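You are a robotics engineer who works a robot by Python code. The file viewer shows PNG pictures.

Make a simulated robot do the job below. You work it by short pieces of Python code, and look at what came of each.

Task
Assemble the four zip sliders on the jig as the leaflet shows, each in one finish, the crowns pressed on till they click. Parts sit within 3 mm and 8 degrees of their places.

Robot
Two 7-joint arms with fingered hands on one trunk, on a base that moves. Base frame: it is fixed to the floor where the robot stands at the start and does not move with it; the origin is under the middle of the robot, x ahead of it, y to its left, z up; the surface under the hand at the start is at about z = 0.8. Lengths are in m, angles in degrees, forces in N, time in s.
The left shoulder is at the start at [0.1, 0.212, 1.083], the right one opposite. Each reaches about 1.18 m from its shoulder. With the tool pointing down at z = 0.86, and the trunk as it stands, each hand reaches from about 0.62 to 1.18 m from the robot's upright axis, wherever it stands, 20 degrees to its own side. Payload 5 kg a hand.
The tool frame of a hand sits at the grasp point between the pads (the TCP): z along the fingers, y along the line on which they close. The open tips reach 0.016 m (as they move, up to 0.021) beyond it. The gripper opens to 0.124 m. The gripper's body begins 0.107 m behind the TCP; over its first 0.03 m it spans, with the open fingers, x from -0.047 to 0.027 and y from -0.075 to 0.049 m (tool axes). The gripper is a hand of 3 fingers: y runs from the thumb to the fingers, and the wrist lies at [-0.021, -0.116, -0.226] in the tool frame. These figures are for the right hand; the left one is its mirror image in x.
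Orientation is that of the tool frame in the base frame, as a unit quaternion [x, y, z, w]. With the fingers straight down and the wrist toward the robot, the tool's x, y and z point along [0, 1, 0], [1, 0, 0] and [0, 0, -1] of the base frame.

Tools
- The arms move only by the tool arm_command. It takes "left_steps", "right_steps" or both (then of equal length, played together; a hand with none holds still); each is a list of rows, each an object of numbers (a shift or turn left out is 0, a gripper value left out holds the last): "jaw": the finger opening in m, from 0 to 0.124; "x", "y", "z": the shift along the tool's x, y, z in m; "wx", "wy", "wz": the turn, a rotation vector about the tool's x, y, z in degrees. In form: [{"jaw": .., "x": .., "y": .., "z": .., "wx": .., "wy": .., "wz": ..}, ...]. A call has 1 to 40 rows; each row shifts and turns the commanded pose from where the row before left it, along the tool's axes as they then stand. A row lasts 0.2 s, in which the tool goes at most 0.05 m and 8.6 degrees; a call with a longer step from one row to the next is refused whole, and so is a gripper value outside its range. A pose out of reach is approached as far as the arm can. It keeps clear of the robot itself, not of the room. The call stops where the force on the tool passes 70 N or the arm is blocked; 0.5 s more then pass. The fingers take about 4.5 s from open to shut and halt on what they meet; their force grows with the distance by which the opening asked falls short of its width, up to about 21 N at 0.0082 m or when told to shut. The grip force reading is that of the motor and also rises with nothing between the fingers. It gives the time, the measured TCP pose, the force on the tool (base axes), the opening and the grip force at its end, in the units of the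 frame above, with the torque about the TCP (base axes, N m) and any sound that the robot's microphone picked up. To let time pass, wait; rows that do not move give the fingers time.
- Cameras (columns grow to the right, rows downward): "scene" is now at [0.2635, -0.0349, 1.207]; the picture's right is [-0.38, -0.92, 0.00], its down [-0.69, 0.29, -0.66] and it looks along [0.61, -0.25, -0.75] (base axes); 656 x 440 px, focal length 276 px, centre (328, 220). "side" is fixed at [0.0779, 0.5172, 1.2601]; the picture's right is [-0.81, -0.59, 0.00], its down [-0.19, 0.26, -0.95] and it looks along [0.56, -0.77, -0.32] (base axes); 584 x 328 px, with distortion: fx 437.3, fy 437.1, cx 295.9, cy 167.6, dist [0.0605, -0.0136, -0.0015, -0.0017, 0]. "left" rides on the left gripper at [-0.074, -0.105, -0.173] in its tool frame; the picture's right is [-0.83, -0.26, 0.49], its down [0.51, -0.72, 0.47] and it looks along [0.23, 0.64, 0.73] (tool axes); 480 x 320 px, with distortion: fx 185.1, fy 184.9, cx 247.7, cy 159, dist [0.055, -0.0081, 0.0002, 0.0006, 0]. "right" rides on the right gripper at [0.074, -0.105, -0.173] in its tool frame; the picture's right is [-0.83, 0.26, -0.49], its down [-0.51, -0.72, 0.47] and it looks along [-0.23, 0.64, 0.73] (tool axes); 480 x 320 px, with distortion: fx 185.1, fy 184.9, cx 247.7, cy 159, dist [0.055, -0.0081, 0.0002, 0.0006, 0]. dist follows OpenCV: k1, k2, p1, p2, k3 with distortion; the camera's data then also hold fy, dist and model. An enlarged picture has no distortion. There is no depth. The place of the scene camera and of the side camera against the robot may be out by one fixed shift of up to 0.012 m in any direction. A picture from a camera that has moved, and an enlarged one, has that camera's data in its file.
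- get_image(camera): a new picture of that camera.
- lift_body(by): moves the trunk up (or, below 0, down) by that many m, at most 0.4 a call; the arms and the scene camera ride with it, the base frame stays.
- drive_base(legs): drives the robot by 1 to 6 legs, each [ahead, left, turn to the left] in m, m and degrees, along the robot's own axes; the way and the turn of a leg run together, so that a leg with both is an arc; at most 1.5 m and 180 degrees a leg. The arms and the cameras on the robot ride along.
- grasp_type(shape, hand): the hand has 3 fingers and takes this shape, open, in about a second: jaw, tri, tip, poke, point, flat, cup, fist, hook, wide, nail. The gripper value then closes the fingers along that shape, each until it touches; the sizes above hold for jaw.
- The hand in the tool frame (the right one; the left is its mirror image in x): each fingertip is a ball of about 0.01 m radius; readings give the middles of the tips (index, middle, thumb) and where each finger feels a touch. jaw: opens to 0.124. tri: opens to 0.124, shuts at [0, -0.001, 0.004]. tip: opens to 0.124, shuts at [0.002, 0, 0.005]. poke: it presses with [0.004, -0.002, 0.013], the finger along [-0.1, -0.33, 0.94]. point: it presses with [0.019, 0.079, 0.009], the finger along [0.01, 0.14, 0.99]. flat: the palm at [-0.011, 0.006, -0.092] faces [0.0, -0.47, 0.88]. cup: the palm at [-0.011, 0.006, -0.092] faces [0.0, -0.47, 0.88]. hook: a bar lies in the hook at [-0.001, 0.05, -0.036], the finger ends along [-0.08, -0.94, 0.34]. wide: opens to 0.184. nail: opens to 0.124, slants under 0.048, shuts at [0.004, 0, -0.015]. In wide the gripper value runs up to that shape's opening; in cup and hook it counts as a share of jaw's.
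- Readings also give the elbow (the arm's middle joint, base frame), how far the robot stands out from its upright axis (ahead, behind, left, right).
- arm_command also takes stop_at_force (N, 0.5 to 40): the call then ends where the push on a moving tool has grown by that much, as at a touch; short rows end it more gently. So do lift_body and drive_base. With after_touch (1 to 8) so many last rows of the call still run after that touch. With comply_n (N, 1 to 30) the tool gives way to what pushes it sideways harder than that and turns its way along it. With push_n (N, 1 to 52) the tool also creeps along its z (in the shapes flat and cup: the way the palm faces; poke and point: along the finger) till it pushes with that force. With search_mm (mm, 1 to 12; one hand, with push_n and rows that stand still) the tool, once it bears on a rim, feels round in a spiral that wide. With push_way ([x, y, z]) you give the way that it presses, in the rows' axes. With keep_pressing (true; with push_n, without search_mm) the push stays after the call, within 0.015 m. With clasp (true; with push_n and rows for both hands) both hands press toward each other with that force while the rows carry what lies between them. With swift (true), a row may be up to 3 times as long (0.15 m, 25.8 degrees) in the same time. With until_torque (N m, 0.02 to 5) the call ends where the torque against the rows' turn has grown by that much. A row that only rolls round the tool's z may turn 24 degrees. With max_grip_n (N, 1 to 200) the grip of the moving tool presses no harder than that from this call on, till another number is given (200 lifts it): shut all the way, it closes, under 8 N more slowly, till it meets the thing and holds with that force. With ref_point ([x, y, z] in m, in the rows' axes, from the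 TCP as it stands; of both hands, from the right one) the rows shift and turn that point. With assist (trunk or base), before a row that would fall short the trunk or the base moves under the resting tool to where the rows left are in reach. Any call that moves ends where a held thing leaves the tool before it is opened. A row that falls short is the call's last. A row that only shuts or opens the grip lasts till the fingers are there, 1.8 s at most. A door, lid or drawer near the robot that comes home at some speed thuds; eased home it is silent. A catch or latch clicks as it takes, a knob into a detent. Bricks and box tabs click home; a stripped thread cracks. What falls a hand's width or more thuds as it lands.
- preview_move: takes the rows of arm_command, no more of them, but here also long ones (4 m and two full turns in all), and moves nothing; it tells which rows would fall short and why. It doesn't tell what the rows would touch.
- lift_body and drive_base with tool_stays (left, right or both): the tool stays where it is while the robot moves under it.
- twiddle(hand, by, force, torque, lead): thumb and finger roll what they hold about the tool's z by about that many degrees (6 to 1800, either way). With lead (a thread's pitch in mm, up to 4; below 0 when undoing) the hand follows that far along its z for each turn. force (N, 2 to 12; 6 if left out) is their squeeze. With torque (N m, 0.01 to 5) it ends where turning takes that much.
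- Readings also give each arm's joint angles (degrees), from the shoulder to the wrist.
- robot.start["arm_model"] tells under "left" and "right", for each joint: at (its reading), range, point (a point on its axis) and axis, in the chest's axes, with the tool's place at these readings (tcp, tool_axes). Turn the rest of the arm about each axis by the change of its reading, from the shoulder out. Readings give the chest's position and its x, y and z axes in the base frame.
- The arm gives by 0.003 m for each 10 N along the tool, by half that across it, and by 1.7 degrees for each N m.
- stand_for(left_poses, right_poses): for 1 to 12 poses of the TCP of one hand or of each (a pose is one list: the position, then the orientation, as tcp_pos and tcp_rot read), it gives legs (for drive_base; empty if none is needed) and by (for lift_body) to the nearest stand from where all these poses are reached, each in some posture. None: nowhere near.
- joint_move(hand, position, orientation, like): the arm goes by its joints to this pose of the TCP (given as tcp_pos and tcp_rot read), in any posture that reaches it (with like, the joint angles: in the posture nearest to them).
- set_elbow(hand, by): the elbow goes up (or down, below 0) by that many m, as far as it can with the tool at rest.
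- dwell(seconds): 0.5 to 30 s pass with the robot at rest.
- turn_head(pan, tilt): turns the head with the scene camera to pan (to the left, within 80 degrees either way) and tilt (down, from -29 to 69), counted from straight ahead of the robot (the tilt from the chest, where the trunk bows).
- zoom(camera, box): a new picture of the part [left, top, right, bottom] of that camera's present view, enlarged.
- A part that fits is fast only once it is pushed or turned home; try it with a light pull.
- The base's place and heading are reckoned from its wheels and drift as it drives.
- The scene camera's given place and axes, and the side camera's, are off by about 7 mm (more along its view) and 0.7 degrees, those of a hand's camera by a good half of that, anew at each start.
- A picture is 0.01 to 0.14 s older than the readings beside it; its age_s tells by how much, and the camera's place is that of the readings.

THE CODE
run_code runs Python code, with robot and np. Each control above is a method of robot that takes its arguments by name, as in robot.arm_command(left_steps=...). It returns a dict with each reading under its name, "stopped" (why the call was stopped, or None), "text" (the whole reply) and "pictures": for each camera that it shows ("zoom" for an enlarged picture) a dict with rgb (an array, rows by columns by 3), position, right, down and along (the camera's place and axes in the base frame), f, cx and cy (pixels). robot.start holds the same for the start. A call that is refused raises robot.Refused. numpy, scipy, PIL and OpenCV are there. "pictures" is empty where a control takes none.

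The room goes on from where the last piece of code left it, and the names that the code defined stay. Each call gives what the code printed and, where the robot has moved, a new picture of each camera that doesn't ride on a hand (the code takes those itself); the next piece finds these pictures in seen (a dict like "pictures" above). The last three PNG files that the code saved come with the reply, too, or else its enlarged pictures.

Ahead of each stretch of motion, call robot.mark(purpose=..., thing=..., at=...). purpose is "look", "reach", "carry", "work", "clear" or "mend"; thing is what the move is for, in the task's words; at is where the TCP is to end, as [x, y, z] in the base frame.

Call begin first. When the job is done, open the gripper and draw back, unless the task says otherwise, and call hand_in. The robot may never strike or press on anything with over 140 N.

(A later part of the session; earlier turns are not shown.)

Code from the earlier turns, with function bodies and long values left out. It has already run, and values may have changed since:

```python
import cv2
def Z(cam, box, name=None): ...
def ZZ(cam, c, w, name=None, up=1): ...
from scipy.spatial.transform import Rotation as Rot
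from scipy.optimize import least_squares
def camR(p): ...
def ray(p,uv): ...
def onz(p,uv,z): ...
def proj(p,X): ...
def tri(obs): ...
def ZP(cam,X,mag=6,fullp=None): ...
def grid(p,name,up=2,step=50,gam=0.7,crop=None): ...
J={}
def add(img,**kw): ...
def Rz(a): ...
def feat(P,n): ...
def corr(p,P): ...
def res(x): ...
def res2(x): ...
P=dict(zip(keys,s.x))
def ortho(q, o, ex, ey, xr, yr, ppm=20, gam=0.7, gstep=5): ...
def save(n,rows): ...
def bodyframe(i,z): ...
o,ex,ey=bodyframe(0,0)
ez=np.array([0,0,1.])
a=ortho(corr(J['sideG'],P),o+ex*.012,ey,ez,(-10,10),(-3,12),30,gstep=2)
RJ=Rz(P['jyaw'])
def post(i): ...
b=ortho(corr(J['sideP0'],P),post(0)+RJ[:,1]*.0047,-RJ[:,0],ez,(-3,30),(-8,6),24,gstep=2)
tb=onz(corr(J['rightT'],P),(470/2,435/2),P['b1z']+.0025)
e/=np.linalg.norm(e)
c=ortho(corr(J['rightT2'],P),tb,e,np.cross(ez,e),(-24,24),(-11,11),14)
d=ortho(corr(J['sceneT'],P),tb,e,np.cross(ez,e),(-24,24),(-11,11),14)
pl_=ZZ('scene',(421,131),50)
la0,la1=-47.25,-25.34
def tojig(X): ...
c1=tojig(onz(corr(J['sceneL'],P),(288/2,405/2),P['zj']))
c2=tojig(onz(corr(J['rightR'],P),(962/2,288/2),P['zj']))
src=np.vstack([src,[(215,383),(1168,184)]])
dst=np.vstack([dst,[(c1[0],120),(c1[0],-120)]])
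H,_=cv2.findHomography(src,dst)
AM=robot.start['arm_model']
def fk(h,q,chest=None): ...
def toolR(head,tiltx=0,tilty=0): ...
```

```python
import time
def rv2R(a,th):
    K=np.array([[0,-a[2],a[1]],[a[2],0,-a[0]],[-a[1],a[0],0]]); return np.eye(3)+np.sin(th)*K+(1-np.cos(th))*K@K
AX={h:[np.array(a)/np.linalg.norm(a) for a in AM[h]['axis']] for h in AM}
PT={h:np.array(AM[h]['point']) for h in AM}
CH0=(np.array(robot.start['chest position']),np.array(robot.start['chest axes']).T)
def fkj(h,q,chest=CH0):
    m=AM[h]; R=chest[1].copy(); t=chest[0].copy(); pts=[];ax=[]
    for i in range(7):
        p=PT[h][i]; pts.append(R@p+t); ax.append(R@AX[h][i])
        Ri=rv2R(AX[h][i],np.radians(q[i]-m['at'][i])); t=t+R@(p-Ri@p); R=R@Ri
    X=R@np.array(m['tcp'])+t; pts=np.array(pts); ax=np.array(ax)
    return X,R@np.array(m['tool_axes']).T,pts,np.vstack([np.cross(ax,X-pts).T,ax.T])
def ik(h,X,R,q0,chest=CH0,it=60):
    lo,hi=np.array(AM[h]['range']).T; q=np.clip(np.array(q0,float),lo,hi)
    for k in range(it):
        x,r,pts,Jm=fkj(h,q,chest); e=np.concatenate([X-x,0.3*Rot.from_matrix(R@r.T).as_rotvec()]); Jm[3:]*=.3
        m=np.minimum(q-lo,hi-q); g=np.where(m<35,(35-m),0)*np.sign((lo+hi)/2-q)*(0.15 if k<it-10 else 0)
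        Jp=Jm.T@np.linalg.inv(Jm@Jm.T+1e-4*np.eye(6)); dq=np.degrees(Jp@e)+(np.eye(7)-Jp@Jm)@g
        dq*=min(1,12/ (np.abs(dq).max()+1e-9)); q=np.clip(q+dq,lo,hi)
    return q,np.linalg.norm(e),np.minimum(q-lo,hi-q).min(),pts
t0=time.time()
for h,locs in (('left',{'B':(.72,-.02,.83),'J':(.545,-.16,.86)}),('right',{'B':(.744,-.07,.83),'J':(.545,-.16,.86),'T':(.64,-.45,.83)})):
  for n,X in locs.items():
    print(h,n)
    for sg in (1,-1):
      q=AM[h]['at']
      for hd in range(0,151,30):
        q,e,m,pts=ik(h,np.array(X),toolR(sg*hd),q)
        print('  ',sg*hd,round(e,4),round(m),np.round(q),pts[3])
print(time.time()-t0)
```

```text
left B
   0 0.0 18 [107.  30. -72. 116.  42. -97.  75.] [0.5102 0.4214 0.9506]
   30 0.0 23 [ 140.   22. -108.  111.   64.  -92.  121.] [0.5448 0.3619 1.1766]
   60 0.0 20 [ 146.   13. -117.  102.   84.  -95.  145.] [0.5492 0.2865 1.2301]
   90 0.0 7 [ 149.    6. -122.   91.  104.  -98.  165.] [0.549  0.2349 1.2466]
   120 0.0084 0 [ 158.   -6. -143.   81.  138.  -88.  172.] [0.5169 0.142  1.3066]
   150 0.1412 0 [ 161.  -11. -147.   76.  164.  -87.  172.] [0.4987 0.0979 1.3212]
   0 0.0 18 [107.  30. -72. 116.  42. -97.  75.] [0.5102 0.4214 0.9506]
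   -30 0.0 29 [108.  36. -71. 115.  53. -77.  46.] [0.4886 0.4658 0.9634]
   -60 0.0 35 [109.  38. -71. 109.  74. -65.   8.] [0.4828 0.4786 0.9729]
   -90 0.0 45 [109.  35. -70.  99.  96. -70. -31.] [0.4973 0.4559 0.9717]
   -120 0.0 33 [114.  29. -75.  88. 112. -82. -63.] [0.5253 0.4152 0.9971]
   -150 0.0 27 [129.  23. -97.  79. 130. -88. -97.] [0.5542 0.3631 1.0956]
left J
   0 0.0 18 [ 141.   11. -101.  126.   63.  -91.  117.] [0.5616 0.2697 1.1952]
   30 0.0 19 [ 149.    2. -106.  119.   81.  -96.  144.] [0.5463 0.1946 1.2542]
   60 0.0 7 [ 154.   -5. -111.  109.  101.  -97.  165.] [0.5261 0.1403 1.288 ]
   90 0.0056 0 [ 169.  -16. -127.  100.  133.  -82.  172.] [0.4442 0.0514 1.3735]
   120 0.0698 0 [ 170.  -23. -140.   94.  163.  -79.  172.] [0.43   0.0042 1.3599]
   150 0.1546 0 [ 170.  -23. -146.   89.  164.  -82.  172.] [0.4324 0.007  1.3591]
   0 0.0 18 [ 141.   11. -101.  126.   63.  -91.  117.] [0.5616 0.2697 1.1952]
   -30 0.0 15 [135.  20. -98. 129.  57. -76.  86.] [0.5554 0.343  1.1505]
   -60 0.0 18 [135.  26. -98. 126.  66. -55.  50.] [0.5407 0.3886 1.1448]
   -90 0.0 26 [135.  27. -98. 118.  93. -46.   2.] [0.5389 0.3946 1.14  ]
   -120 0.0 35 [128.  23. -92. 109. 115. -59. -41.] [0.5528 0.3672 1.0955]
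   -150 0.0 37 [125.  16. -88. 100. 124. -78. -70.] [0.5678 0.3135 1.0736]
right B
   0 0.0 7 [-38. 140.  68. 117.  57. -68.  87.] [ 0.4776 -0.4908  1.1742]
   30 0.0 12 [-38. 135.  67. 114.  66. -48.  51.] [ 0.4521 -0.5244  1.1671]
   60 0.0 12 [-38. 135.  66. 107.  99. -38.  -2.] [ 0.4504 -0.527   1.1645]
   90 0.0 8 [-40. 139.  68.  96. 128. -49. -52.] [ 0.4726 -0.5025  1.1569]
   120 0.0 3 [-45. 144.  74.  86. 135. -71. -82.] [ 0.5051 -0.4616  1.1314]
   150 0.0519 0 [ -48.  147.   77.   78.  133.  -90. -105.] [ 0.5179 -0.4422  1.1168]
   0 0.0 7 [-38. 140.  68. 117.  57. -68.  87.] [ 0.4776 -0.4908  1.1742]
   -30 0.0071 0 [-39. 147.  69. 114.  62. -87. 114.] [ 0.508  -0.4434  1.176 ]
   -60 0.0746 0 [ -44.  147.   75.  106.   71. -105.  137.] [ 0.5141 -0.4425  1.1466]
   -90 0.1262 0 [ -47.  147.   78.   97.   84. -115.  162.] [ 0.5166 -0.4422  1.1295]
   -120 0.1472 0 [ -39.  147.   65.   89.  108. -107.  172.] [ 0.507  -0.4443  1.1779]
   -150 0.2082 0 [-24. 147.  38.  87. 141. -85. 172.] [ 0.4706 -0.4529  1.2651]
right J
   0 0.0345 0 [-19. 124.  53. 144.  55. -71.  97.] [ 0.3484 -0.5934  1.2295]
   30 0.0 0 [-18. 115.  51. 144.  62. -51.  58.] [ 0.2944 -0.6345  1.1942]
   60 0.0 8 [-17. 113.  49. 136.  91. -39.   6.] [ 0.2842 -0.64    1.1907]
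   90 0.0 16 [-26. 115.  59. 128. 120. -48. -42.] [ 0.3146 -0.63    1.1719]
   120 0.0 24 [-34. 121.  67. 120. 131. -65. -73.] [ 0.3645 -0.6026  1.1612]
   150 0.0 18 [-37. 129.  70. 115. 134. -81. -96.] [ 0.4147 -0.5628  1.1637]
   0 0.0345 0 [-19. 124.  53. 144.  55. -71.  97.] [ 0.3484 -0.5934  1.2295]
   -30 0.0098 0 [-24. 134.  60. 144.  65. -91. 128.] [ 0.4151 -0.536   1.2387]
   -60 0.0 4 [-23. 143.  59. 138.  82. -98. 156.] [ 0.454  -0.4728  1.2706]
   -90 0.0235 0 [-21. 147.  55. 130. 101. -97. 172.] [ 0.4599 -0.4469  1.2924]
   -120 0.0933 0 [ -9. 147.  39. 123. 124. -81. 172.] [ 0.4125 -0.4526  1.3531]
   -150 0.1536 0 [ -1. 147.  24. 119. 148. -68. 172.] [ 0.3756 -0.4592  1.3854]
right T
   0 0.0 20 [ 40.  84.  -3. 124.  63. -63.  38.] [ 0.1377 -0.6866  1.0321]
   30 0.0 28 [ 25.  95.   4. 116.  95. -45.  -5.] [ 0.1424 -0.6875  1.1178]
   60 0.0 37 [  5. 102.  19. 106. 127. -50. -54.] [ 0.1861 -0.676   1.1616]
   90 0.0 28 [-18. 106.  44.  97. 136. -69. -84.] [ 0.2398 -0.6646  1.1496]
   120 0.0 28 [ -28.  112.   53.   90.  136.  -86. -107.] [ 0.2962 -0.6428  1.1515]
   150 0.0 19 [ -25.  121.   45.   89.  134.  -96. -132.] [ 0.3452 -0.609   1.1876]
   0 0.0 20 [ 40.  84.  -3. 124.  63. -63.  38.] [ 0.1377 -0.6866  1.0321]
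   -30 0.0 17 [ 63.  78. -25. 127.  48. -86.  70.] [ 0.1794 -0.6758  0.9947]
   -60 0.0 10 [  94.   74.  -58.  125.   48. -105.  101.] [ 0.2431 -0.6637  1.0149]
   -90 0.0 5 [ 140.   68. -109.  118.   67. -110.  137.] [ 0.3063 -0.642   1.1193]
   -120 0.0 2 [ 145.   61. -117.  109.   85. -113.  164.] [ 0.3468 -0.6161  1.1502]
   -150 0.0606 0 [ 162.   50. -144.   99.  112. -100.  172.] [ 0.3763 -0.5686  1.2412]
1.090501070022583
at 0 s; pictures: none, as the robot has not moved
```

```python
from scipy import ndimage as ndi
def inpoly(pt,poly):
    x,y=pt[...,0],pt[...,1]; ins=np.zeros(x.shape,bool); n=len(poly)
    for i in range(n):
        x1,y1=poly[i];x2,y2=poly[(i+1)%n]
        if y1!=y2: ins^=((y1>y)!=(y2>y))&(x<(x2-x1)*(y-y1)/(y2-y1)+x1)
    return ins
def rect(x0,x1,y0,y1): return [(x0,y0),(x1,y0),(x1,y1),(x0,y1)]
def arc(cx,r,a0,a1,n=8): return [(cx+r*np.cos(a),r*np.sin(a)) for a in np.radians(np.linspace(a0,a1,n+1))]
class Model:
    def __init__(s,prisms,segs,step=.5):
        s.pr=prisms; P_=[];T=[]
        for a,b in segs:
            a=np.array(a,float);b=np.array(b,float);L=np.linalg.norm(b-a);n=max(1,int(L/step))
            for t in (np.arange(n)+.5)/n: P_.append(a+(b-a)*t);T.append((b-a)/L)
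        s.p=np.array(P_);s.t=np.array(T)
    def inside(s,X):
        r=np.zeros(X.shape[:-1],bool)
        for poly,z0,z1,holes in s.pr:
            m=(X[...,2]>z0)&(X[...,2]<z1)&inpoly(X,poly)
            for h in holes: m&=~inpoly(X,h)
            r|=m
        return r
    def blocked(s,pts,c,L=30):
        d=c-pts; d/=np.linalg.norm(d,axis=1)[:,None]; ts=np.arange(.25,L,.3)
        return s.inside(pts[:,None]+d[:,None]*ts[None,:,None]).any(1)
def loop(poly,z): return [((*poly[i],z),(*poly[(i+1)%len(poly)],z)) for i in range(len(poly))]
def verts(poly,z0,z1): return [((*p,z0),(*p,z1)) for p in poly]
bo=[(12,-7),(12,7),(2.7,7),(-4.1,9.5),(-8.9,9.5),(-12,4.8),(-12,-4.8),(-8.9,-9.5),(-4.1,-9.5),(2.7,-7)]
l1=rect(3.3,7.7,-1.6,1.6); l2=rect(-7.7,-3.3,-1.6,1.6)
BODY=Model([(bo,0,7.9,[]),(l1,7.9,13.4,[]),(l2,7.9,13.4,[])],loop(bo,7.9)+loop(bo,0.0)+loop(l1,13.4)+loop(l2,13.4)+verts(l1,8.5,13)+verts(l2,8.5,13)+verts(bo[:2],0,7.9)+[((12,-6,z),(12,6,z)) for z in (2,5.9)]+[(( *bo[i],z),(*bo[i+1],z)) for z in (2,5.9) for i in (3,4,5,6,7)])
to=[(-22.5,7.5),(-22.5,-7.5)]+arc(15,7.5,-90,90); tw_=rect(-19.8,-8,-5.2,5.2); ts_=arc(14.6,3.1,-90,90,6)+arc(4.0,3.1,90,270,6)
TH=2.6
TAB=Model([(to,0,TH,[tw_,ts_])],sum([loop(p_,z) for p_ in (to,tw_,ts_) for z in (0,TH)],[]),.8)
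def mkcrown(L=9.8,W=3.35,Hc=7.7,nw=3.,nh=3.3):
    co=rect(-L,L,-W,W); sg=loop(co,Hc)+verts(co,.5,Hc-.5)+[((x,-W,0),(x,W,0)) for x in(-L,L)]
    for y in (-W,W): sg+=[((-L,y,0),(-nw,y,0)),((L,y,0),(nw,y,0)),((-nw,y,0),(-nw,y,nh)),((nw,y,0),(nw,y,nh)),((-nw,y,nh),(nw,y,nh))]
    return Model([(co,0,Hc,[])],sg,.4)
CROWN=mkcrown()
po=rect(0,13.5,-4.75,4.75); tg=[(0,-4.75),(0,4.75),(-22,4.75),(-24.9,2.95),(-24.9,-2.95),(-22,-4.75)]
POST=Model([(po,-40,1.9,[]),(tg,-2.8,0,[])],loop(po,1.9)+verts(po,-38,1.5)+loop(tg,0)[1:]+loop(tg,-2.8)[1:],.8)
def visible(M,X,R,q,occ=(),caps=()):
    c=(q['position']-X)@R*1000; v=~M.blocked(M.p,c); W=X+M.p@R.T/1000
    for M2,X2,R2 in occ: v&=~M2.blocked((W-X2)@R2*1000,(q['position']-X2)@R2*1000,60)
    d=q['position']-W; d/=np.linalg.norm(d,axis=1)[:,None]
    for cc,r in caps:
        t=np.maximum(((cc-W)*d).sum(1),0); v&=np.linalg.norm(W+d*t[:,None]-cc,axis=1)>r
    uv=proj(q,W); Hh,Ww=q['rgb'].shape[:2]
    return v&(uv[:,0]>3)&(uv[:,1]>3)&(uv[:,0]<Ww-3)&(uv[:,1]<Hh-3)
def prep(q):
    if 'sm' not in q:
        f0={'scene':276,'side':437}.get(q['cam'],185); sg=max(.7,.55*q['f']/f0/6)
        q['sm']=cv2.GaussianBlur((255*(q['rgb']/255.)**.6).astype(np.float32),(0,0),sg)
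    return q['sm']
def match(q,W,T,rng):
    uv=proj(q,W); tt=proj(q,W+T*1e-4)-uv; tt/=np.linalg.norm(tt,axis=1)[:,None]+1e-12; n=np.stack([-tt[:,1],tt[:,0]],1)
    d=W-q['position']; nn=np.cross(d,T); nn/=np.linalg.norm(nn,axis=1)[:,None]+1e-12
    sc=np.abs(((proj(q,W+nn*1e-3)-uv)*n).sum(1))+1e-6
    ss=np.arange(-rng-.1,rng+.11,.05); S=uv[:,None]+n[:,None]*(ss[None,:]*sc[:,None])[...,None]-.5
    I=cv2.remap(prep(q),S[...,0].astype(np.float32),S[...,1].astype(np.float32),cv2.INTER_CUBIC,borderMode=cv2.BORDER_REPLICATE)
    g=np.linalg.norm(I[:,4:]-I[:,:-4],axis=2); s2=ss[2:-2]
    pk=np.zeros_like(g,bool); pk[:,1:-1]=(g[:,1:-1]>=g[:,2:])&(g[:,1:-1]>=g[:,:-2])
    scv=np.sqrt(g)*pk*np.exp(-.5*(s2/(rng*.9))**2); k=scv.argmax(1); gg=(g*pk)[np.arange(len(k)),k]
    return uv+n*(s2[k]*sc)[:,None],n/sc[:,None],np.clip((gg-2)/10,0,1)
def fit(M,X,R,views,dof=(0,1,2,3,4,5),occ=(),caps=(),rngs=(1.5,1.2,.9,.7,.5,.4,.4),prior=(5,10),verbose=True):
    X=np.array(X,float);R=np.array(R);X0=X.copy();R0=R.copy(); dof=list(dof)
    for rng in rngs:
        D=[]
        for q in views:
            v=visible(M,X,R,q,occ,caps)
            if v.sum()<3: continue
            D.append((q,M.p[v]/1000)+match(q,X+M.p[v]@R.T/1000,M.t[v]@R.T,rng))
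        def app(x):
            d=np.zeros(6);d[dof]=x; return X+R@d[:3]/1000,R@Rot.from_rotvec(np.radians(d[3:])).as_matrix()
        def f(x):
            X2,R2=app(x)
            return np.concatenate([((proj(q,X2+p@R2.T)-u)*n).sum(1)*w for q,p,u,n,w in D]+[(X2-X0)*1000/prior[0]*.3,np.degrees(Rot.from_matrix(R0.T@R2).as_rotvec())/prior[1]*.3])
        s=least_squares(f,np.zeros(len(dof)),loss='cauchy',f_scale=max(.12,rng*.3)); X,R=app(s.x)
    if verbose: print('fit n',[len(d[1]) for d in D],'med',round(float(np.median(np.abs(s.fun))),3),'moved',(X-X0)*1000,np.degrees(Rot.from_matrix(R0.T@R).as_rotvec()).round(1))
    return X,R
def view(q,C,half=20,size=440,items=(),caps=(),gam=.7,marks=()):
    # virtual camera aimed at C, world z up
    al=C-q['position']; D=np.linalg.norm(al); al/=D; rt=np.cross(al,[0,0,1.]); rt/=np.linalg.norm(rt); up=np.cross(rt,al)
    im=ortho(q,C,rt,up,(-half,half),(-half,half),size/2/half,gam=gam,gstep=0).copy()
    vq=dict(position=q['position'],right=rt,down=-up,along=al,f=D*1000*size/2/half,cx=size/2,cy=size/2)
    for k,(M,X,R) in enumerate(items):
        v=visible(M,X,R,q,[it for j,it in enumerate(items) if j!=k],caps)
        if v.any():
          for u in proj(vq,X+M.p[v]@R.T/1000): cv2.circle(im,(int((u[0]-.5)*16),int((u[1]-.5)*16)),12,[(255,0,0),(0,255,0),(0,80,255),(255,0,255)][k%4],-1,cv2.LINE_AA,4)
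    for c,r in marks:
        u=proj(vq,c)[0]; cv2.circle(im,(int(u[0]),int(u[1])),int(r*vq['f']/np.linalg.norm(c-q['position'])),(255,255,0),1,cv2.LINE_AA)
    view.vq=vq
    return im
def ypr(R): return np.degrees(Rot.from_matrix(R).as_euler('ZYX')).round(1)
VB=[corr(J[k],P) for k in ('sceneB','sideB','rightB','leftB')]; VT=[corr(J[k],P) for k in ('sceneT','sideT','rightT')]
names=['gold','silver','copper','black']; PART={}
for i in range(4):
    PART['body',i]=fit(BODY,[P[f'u{i}x'],P[f'u{i}y'],P['b0z']],Rz(P[f'u{i}a']),VB,dof=(0,1,2,5),rngs=(.7,.5,.4))
for i,(u1,u2) in enumerate([((740,451),(850,458)),((670,217),(695,280)),((951,407),(993,468)),((633,587),(605,668))]):
    a,b=[onz(VB[0],np.array(u)/2,P['b0z']+.008) for u in (u1,u2)]
    PART['crown',i]=fit(CROWN,(a+b)/2-[0,0,.008],Rz(np.arctan2(*(a-b)[1::-1])),VB,dof=(0,1,2,5),rngs=(1,.7,.5,.4))
for i,(u1,u2,w1,w2) in enumerate([((668,457),(714,321),(972,403),(826,262)),((425,106),(556,165),(238,366),(441,305)),((667,240),(633,345),(638,262),(797,335)),((402,406),(546,465),(666,601),(872,530))]):
    a=tri([(VT[2],np.array(u1)/2),(VT[0],np.array(w1)/2)])[0]; b=tri([(VT[2],np.array(u2)/2),(VT[0],np.array(w2)/2)])[0]
    e=(b-a)/np.linalg.norm(b-a); y=np.cross([0,0,1],e); y/=np.linalg.norm(y); R=np.stack([e,y,np.cross(e,y)],1)
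    PART['tab',i]=fit(TAB,(a+b)/2-R[:,2]*.0026,R,VT,rngs=(1,.7,.5,.4))
for k,(X,R) in PART.items(): print(k,X,ypr(R))
save('a.png',[[view(VB[j],PART[k,i][0]+[0,0,.005],17,330,[(M,*PART[k,i])]) for i in range(4)] for k,M in (('body',BODY),('crown',CROWN)) for j in (0,1)])
save('b.png',[[view(VT[j],PART['tab',i][0],26,330,[(TAB,*PART['tab',i])]) for i in range(4)] for j in (0,1,2)])
save('c.png',[[ortho(VB[0],[.71,-.017,P['b0z']+.007],[0,-1,0],[1,0,0],(-80,80),(-70,70),4,gstep=10),ortho(VT[2],[.62,-.43,P['b0z']+.007],[0,-1,0],[1,0,0],(-80,100),(-70,70),4,gstep=10)]])
```

```text
fit n [424, 420, 425, 426] med 0.061 moved [0.0108 0.0077 0.0792] [ 0.   0.  -0.2]
fit n [418, 439, 428, 64] med 0.051 moved [ 0.0761  0.172  -0.2038] [ 0.   0.  -0.4]
fit n [449, 416, 416, 437] med 0.092 moved [ 0.1227  0.1512 -0.0266] [0.  0.  0.2]
fit n [430, 403, 450, 426] med 0.085 moved [-0.0001  0.0043 -0.055 ] [ 0.   0.  -0.5]
fit n [259, 260, 259] med 0.068 moved [0.0107 0.0963 0.2564] [ 0.   0.  -2.8]
fit n [259, 259, 259, 254] med 0.048 moved [-0.4366  0.0604  0.4364] [ 0.   0.  -0.3]
fit n [259, 259, 259] med 0.062 moved [-0.7094  0.1894  0.3412] [ 0.   0.  -1.7]
fit n [259, 260, 259] med 0.071 moved [-0.2231  0.3893  0.392 ] [ 0.   0.  -1.7]
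fit n [348, 341, 357] med 0.051 moved [ 0.2067 -0.9375 -1.2553] [ 0.1  3.1 -1.2]
fit n [350, 338, 361] med 0.058 moved [-0.5793  0.5766  0.5037] [-0.3 -0.2 -1.2]
fit n [334, 307, 350] med 0.047 moved [ 0.4838 -0.1585 -0.2019] [-0.3  0.4 -0.1]
fit n [351, 340, 358] med 0.053 moved [-0.2501  0.1741 -0.0399] [-0.6 -0.3 -1. ]
('body', 0) [ 0.6988 -0.0021  0.8082] [133.4   0.    0. ]
('body', 1) [ 0.7438 -0.0703  0.8079] [-144.2    0.     0. ]
('body', 2) [0.7485 0.033  0.8081] [129.5   0.    0. ]
('body', 3) [0.7014 0.0405 0.8081] [23.9  0.   0. ]
('crown', 0) [ 0.6915 -0.0381  0.8084] [59.9  0.   0. ]
('crown', 1) [ 0.7502 -0.0298  0.8085] [3.3 0.  0. ]
('crown', 2) [ 0.6836 -0.0664  0.8084] [9. 0. 0.]
('crown', 3) [ 0.663  -0.0043  0.8085] [-25.3   0.    0. ]
('tab', 0) [ 0.6193 -0.478   0.816 ] [ 1.1 -0.4  0.1]
('tab', 1) [ 0.6666 -0.3876  0.808 ] [-88.5  -0.1  -0.3]
('tab', 2) [ 0.6417 -0.4541  0.815 ] [179.1 -18.1  -0.2]
('tab', 3) [ 0.5812 -0.4235  0.8083] [-88.7  -0.4  -0.6]
at 0 s; pictures: a.png, b.png, c.png
```

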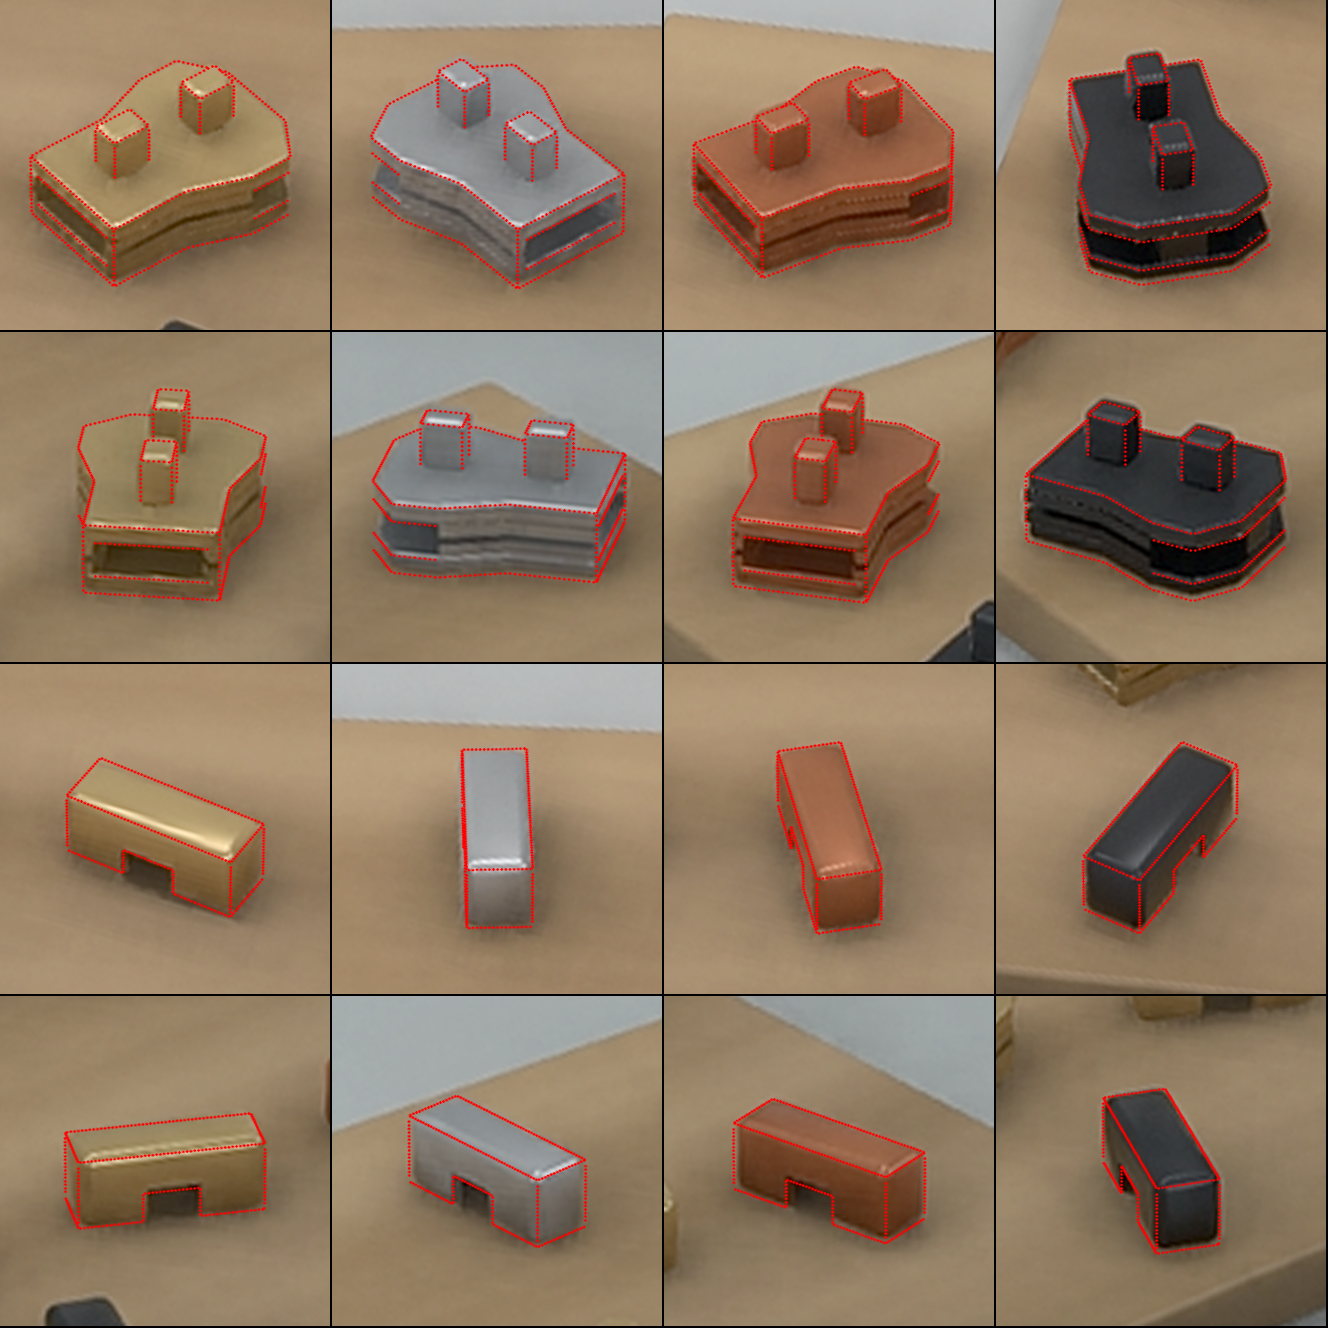

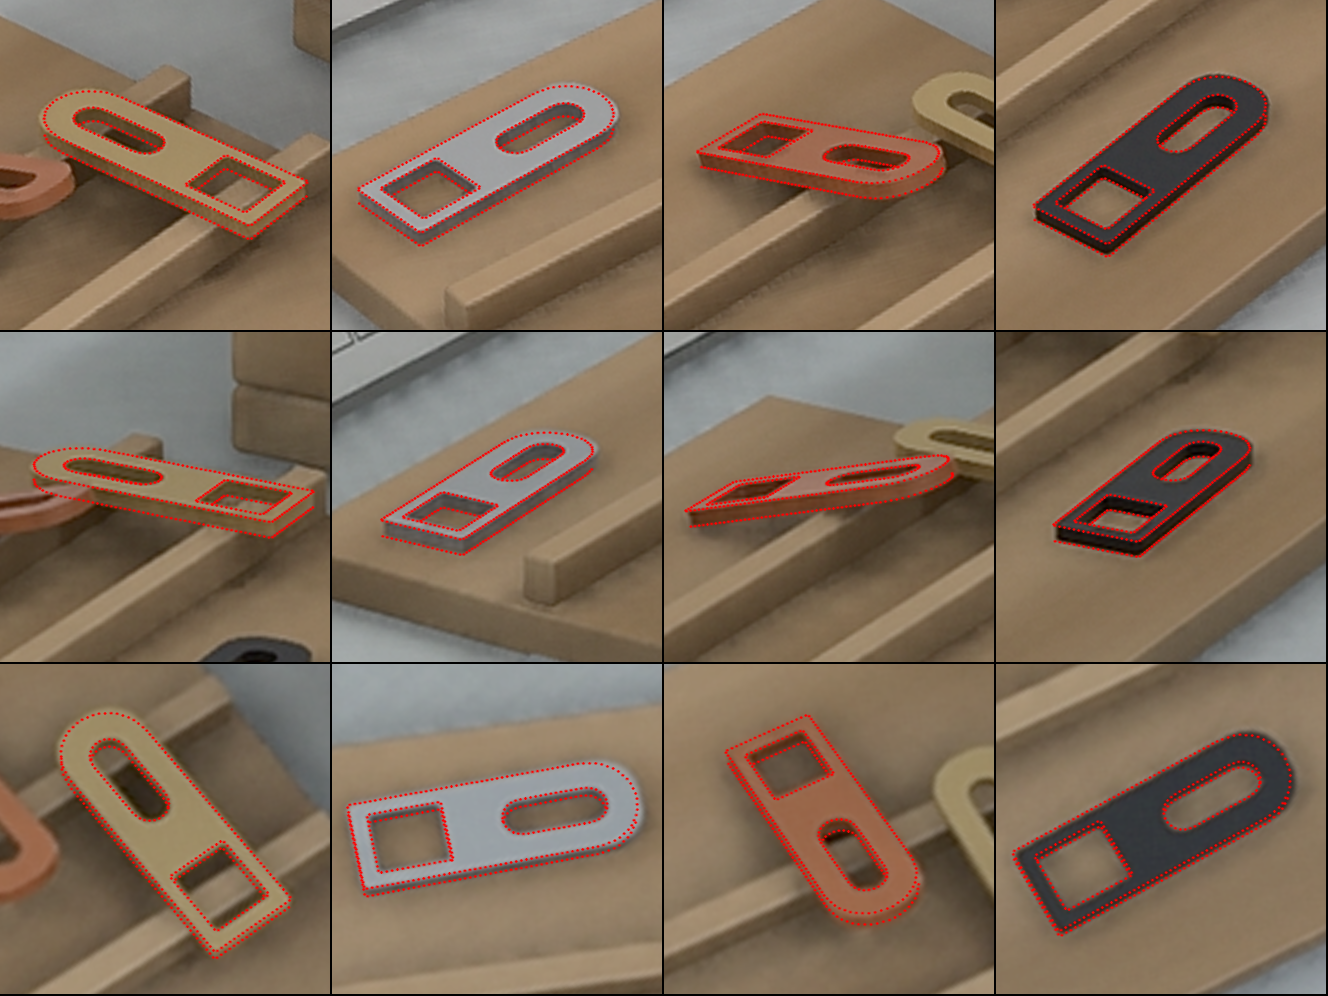

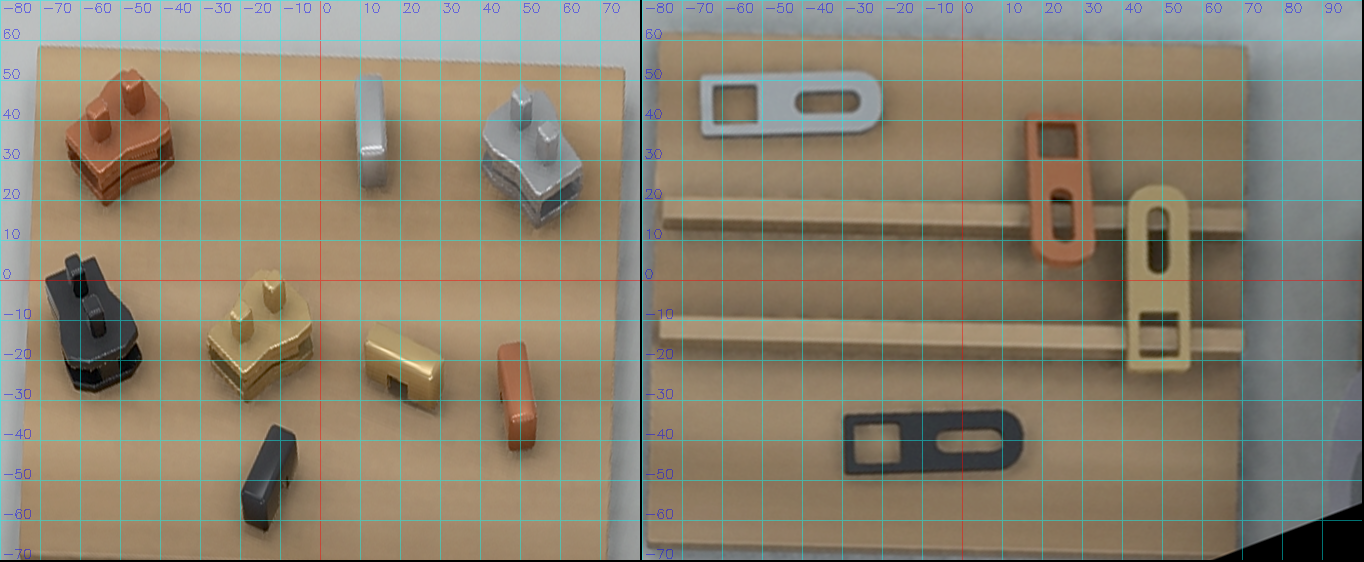

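```python
S=dict(robot.start); LOG=[]
def upd(r,h=None,txt=False):
    global S
    S={**S,**{k:v for k,v in r.items() if k!='pictures'}}; LOG.append(S)
    if txt: print(r['text'])
    elif h:
        X,R=tcp(h); print('t',r.get('t'),'stop',r['stopped'],'|',h,X,hd(R).round(2),'F',S[h+'_ft_force'],'gap',S[h+'_finger_gap'],'grip',S[h+'_grip_force'])
        for l in r['text'].split('\n'):
            k=l.split(':')[0]
            if k not in robot.start and not l.startswith('at '): print('   ',l)
    return r
def tcp(h): return np.array(S[h+'_tcp_pos'],float),Rot.from_quat(S[h+'_tcp_rot']).as_matrix()
F0=toolR(0)
def TR(a): return Rz(np.radians(a[0]))@F0@Rot.from_euler('XY',[a[1],a[2]],degrees=True).as_matrix()
def hd(R):
    e=Rot.from_matrix(F0.T@R).as_euler('ZXY',degrees=True); return np.array([-e[0],e[1],e[2]])
def plan(h,wps,jaw=None,v=.04,w=8.,cut=2,start=None):
    X,R=start or tcp(h); pts=[np.concatenate([X,hd(R)])]
    for x,a in wps: pts.append(np.concatenate([x,pts[-1][3:] if a is None else ([a,0,0] if np.isscalar(a) else a)]))
    pts=np.array(pts)
    for _ in range(cut+1 if cut and len(pts)>2 else 0):
        n=[pts[0]]
        for i in range(len(pts)-1):
            if i>0: n.append(.75*pts[i]+.25*pts[i+1])
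            if i<len(pts)-2: n.append(.25*pts[i]+.75*pts[i+1])
        pts=np.array(n+[pts[-1]])
    d=np.diff(pts,axis=0); c=np.concatenate([[0],np.cumsum(np.maximum(np.linalg.norm(d[:,:3],axis=1)/v,np.linalg.norm(d[:,3:],axis=1)/w))])
    N=1
    while True:
        k=np.arange(N); pr=np.minimum(1,np.minimum((k+1)/3,(N-k)/4))
        if pr.sum()>=c[-1]: break
        N+=1
    ss=np.cumsum(pr)/pr.sum()*c[-1]; Q=np.stack([np.interp(ss,c,pts[:,j]) for j in range(6)],1); rows=[]
    for q in Q:
        R2=TR(q[3:]); dx=R.T@(q[:3]-X); dw=np.degrees(Rot.from_matrix(R.T@R2).as_rotvec()); X,R=q[:3],R2
        row=dict(zip(('x','y','z','wx','wy','wz'),map(float,np.concatenate([dx,dw]))))
        if jaw is not None: row['jaw']=float(jaw)
        rows.append(row)
    plan.Q=Q
    return rows
def go(h,wps,jaw=None,v=.04,w=8.,cut=2,txt=False,start=None,**kw):
    return upd(robot.arm_command(**{h+'_steps':plan(h,wps,jaw,v,w,cut,start)},**kw),h,txt)
def pre(h,wps,**kw):
    rows=plan(h,wps,**kw); print(len(rows),robot.preview_move(**{h+'_steps':rows})['text'])
X,R=PART['body',0]
robot.mark(purpose='reach',thing='gold slider body',at=[float(X[0]),float(X[1]),0.86])
upd(robot.grasp_type(shape='nail',hand='left'),txt=True)
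pre('left',[([X[0],X[1]+.01,.94],40),([X[0],X[1],.86],43.4)],jaw=.03)
```

```text
t: 0.9
left_tcp_pos: [0.8159, 0.181, 1.0663]
left_tcp_rot: [0.707, 0.707, 0.0, 0.0]
left_ft_force: [0.0, 0.0, -0.2]
left_torque: [0.04, -0.01, 0.0]
left_finger_gap: 0.1194
left_grip_force: 0.0
left_shape: nail
left_fingertips: [[-0.0017, 0.0661, 0.0041], [0.0137, -0.0041, -0.0516], [0.0004, -0.0718, 0.0019]]
left_joint angles: [104.1, 26.6, -27.8, 101.9, 39.8, -115.2, 33.6]
left_elbow: [0.5156, 0.4091, 0.9468]
right_tcp_pos: [0.5506, -0.4222, 1.083]
right_tcp_rot: [0.707, 0.707, -0.001, 0.0]
right_ft_force: [-0.2, -0.6, -0.8]
right_torque: [-0.02, -0.01, -0.01]
right_finger_gap: 0.1237
right_grip_force: 0.0
right_shape: jaw
right_fingertips: [[0.0101, 0.0705, 0.0035], [-0.0157, 0.0716, 0.0049], [-0.0004, -0.0723, 0.0026]]
right_joint angles: [62.9, 115.5, -7.5, 128.5, 99.8, -60.4, 36.6]
right_elbow: [0.0424, -0.6471, 1.2762]
trunk travel left (down, up): [-0.271, 0.292]
robot x, y, heading: [0.0018, -0.0041, 0.0]
stands out: [0.896, 0.298, 0.502, 0.741]
chest position: [0.0828, 0.0007, 1.0939]
chest axes: [[0.8055, 0.0, -0.5927], [0.0, 1.0, 0.0], [0.5927, 0.0, 0.8055]]
head pan, tilt: [-22.5, 48.6]
11 every row is in reach
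left fingertips at the last pose, as now bent (base frame): [[0.748, 0.043, 0.855], [0.687, 0.005, 0.91], [0.647, -0.051, 0.857]]
at 1 s; pictures: scene, side
```

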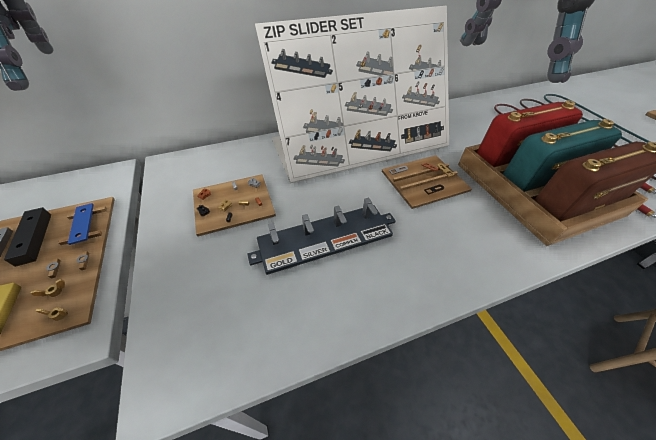

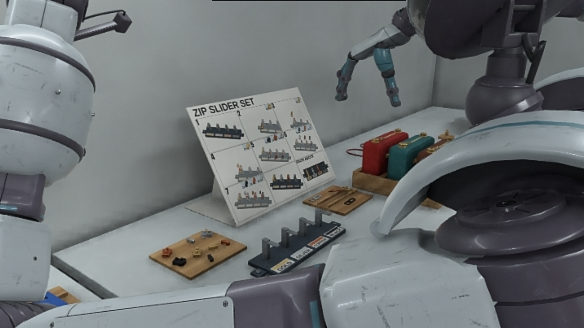

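```python
go('left',[([X[0],X[1]+.005,.93],43.4),([X[0],X[1],.85],43.4)],jaw=.029,v=.035,txt=True)
print(hd(tcp('left')[1]))
def tips(h):
    X,R=tcp(h); return X+np.array(S[h+'_fingertips'])@R.T
def snap(C,cams,mags=None):
    out=[]
    for c in cams:
        fp=robot.get_image(camera=c)['pictures'][c]; fp['cam']=c
        p=ZP(c,C,(mags or {}).get(c,6 if c in('scene','side') else 5),corr(fp,P)); p['S']=S; out.append(p)
    return out
V1=snap([X[0],X[1],.835],('scene','side','left'),{'left':3})
for p,n in zip(V1,'abc'): grid(p,n+'.png',up=1.5)
```

```text
t: 3.8
left_tcp_pos: [0.7001, -0.002, 0.849]
left_tcp_rot: [0.396, 0.918, 0.001, 0.0]
left_ft_force: [-0.1, 0.5, -1.5]
left_torque: [0.02, 0.01, 0.01]
left_finger_gap: 0.0288
left_grip_force: 0.0
left_shape: nail
left_fingertips: [[-0.0037, 0.0255, -0.0134], [0.0128, -0.0036, -0.0572], [-0.0027, -0.0262, -0.0161]]
left_joint angles: [136.9, 22.7, -102.7, 112.2, 68.1, -103.3, 130.8]
left_elbow: [0.5502, 0.3645, 1.1596]
right_tcp_pos: [0.5506, -0.4222, 1.0829]
right_tcp_rot: [0.707, 0.707, -0.001, 0.0]
right_ft_force: [0.5, 0.3, -0.3]
right_torque: [0.0, -0.02, 0.03]
right_finger_gap: 0.1237
right_grip_force: 0.1
right_shape: jaw
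right_fingertips: [[0.0101, 0.0705, 0.0035], [-0.0157, 0.0716, 0.0049], [-0.0004, -0.0723, 0.0026]]
right_joint angles: [62.9, 115.5, -7.5, 128.5, 99.7, -60.4, 36.6]
right_elbow: [0.0424, -0.6471, 1.2762]
left joints allow a turn about the tool's z of: [290.0, -50.0]
trunk travel left (down, up): [-0.271, 0.292]
robot x, y, heading: [0.0018, -0.0041, 0.0]
stands out: [0.765, 0.298, 0.441, 0.741]
chest position: [0.0837, -0.0001, 1.0934]
chest axes: [[0.8058, 0.0, -0.5922], [0.0, 1.0, 0.0], [0.5922, 0.0, 0.8058]]
head pan, tilt: [-22.5, 48.6]
[43.3319 -0.1052  0.0454]
at 4 s; pictures: scene, side, a.png, b.png, c.png
```

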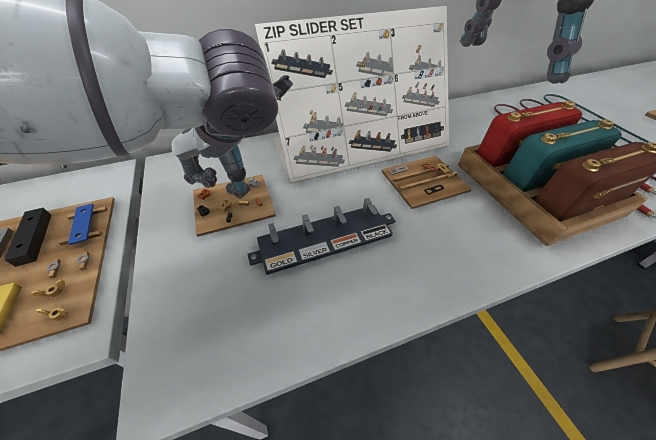

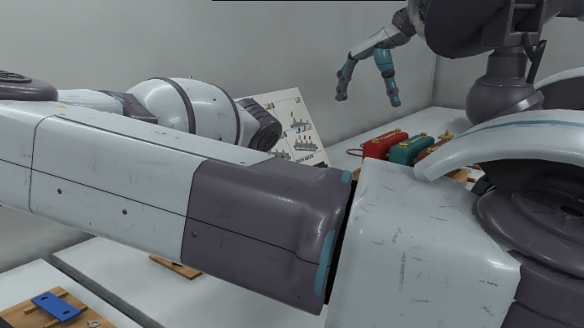

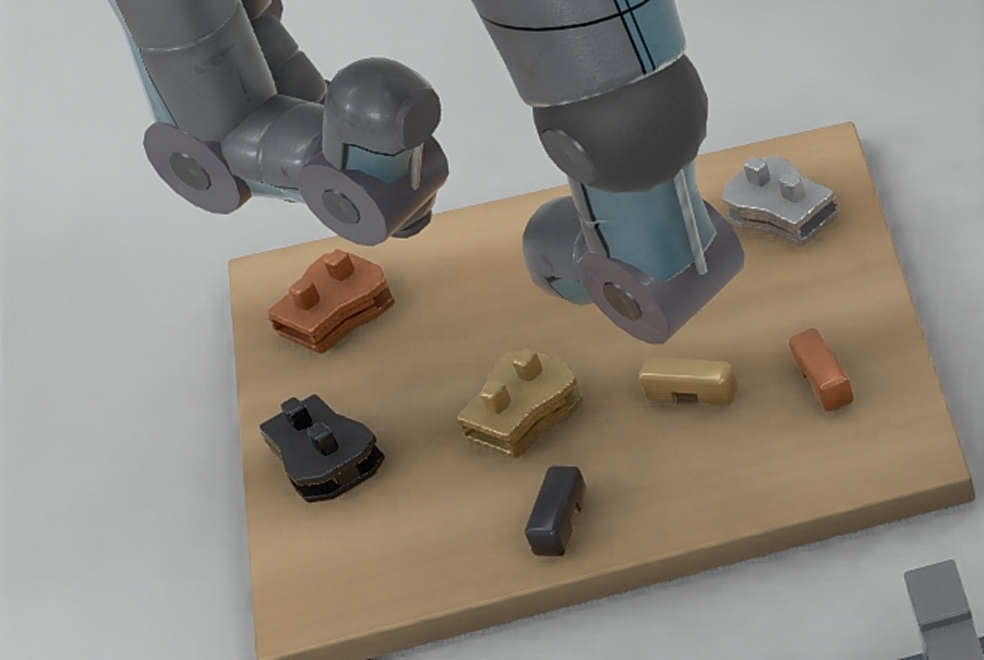

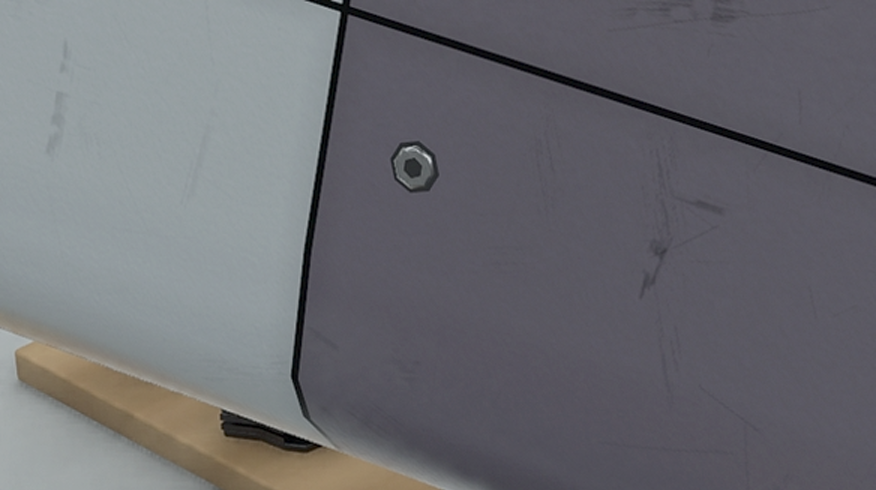

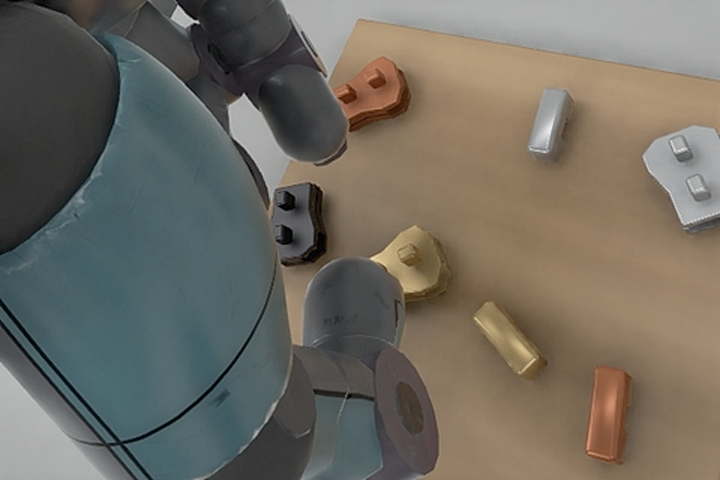

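```python
C=tcp('left')[0]+[0,0,.018]
V2=snap(C,('scene','right','left'),{'left':2.5,'scene':7,'right':3.5})
mk=[(t,.01) for t in tips('left')]
VQ=[]
for p,n in zip(V2,'abc'):
    save(n+'.png',[[view(corr(p,P),C,55,880,marks=mk)]]); VQ.append(view.vq)
print(V2[0]['position'],V2[0]['along'],tips('left'))
```

```text
[ 0.2633 -0.0349  1.2077] [ 0.6105 -0.2527 -0.7507] [[ 0.7212  0.0128  0.8624]
 [ 0.6887  0.0047  0.9062]
 [ 0.6829 -0.022   0.865 ]]
at 4 s; pictures: a.png, b.png, c.png
```

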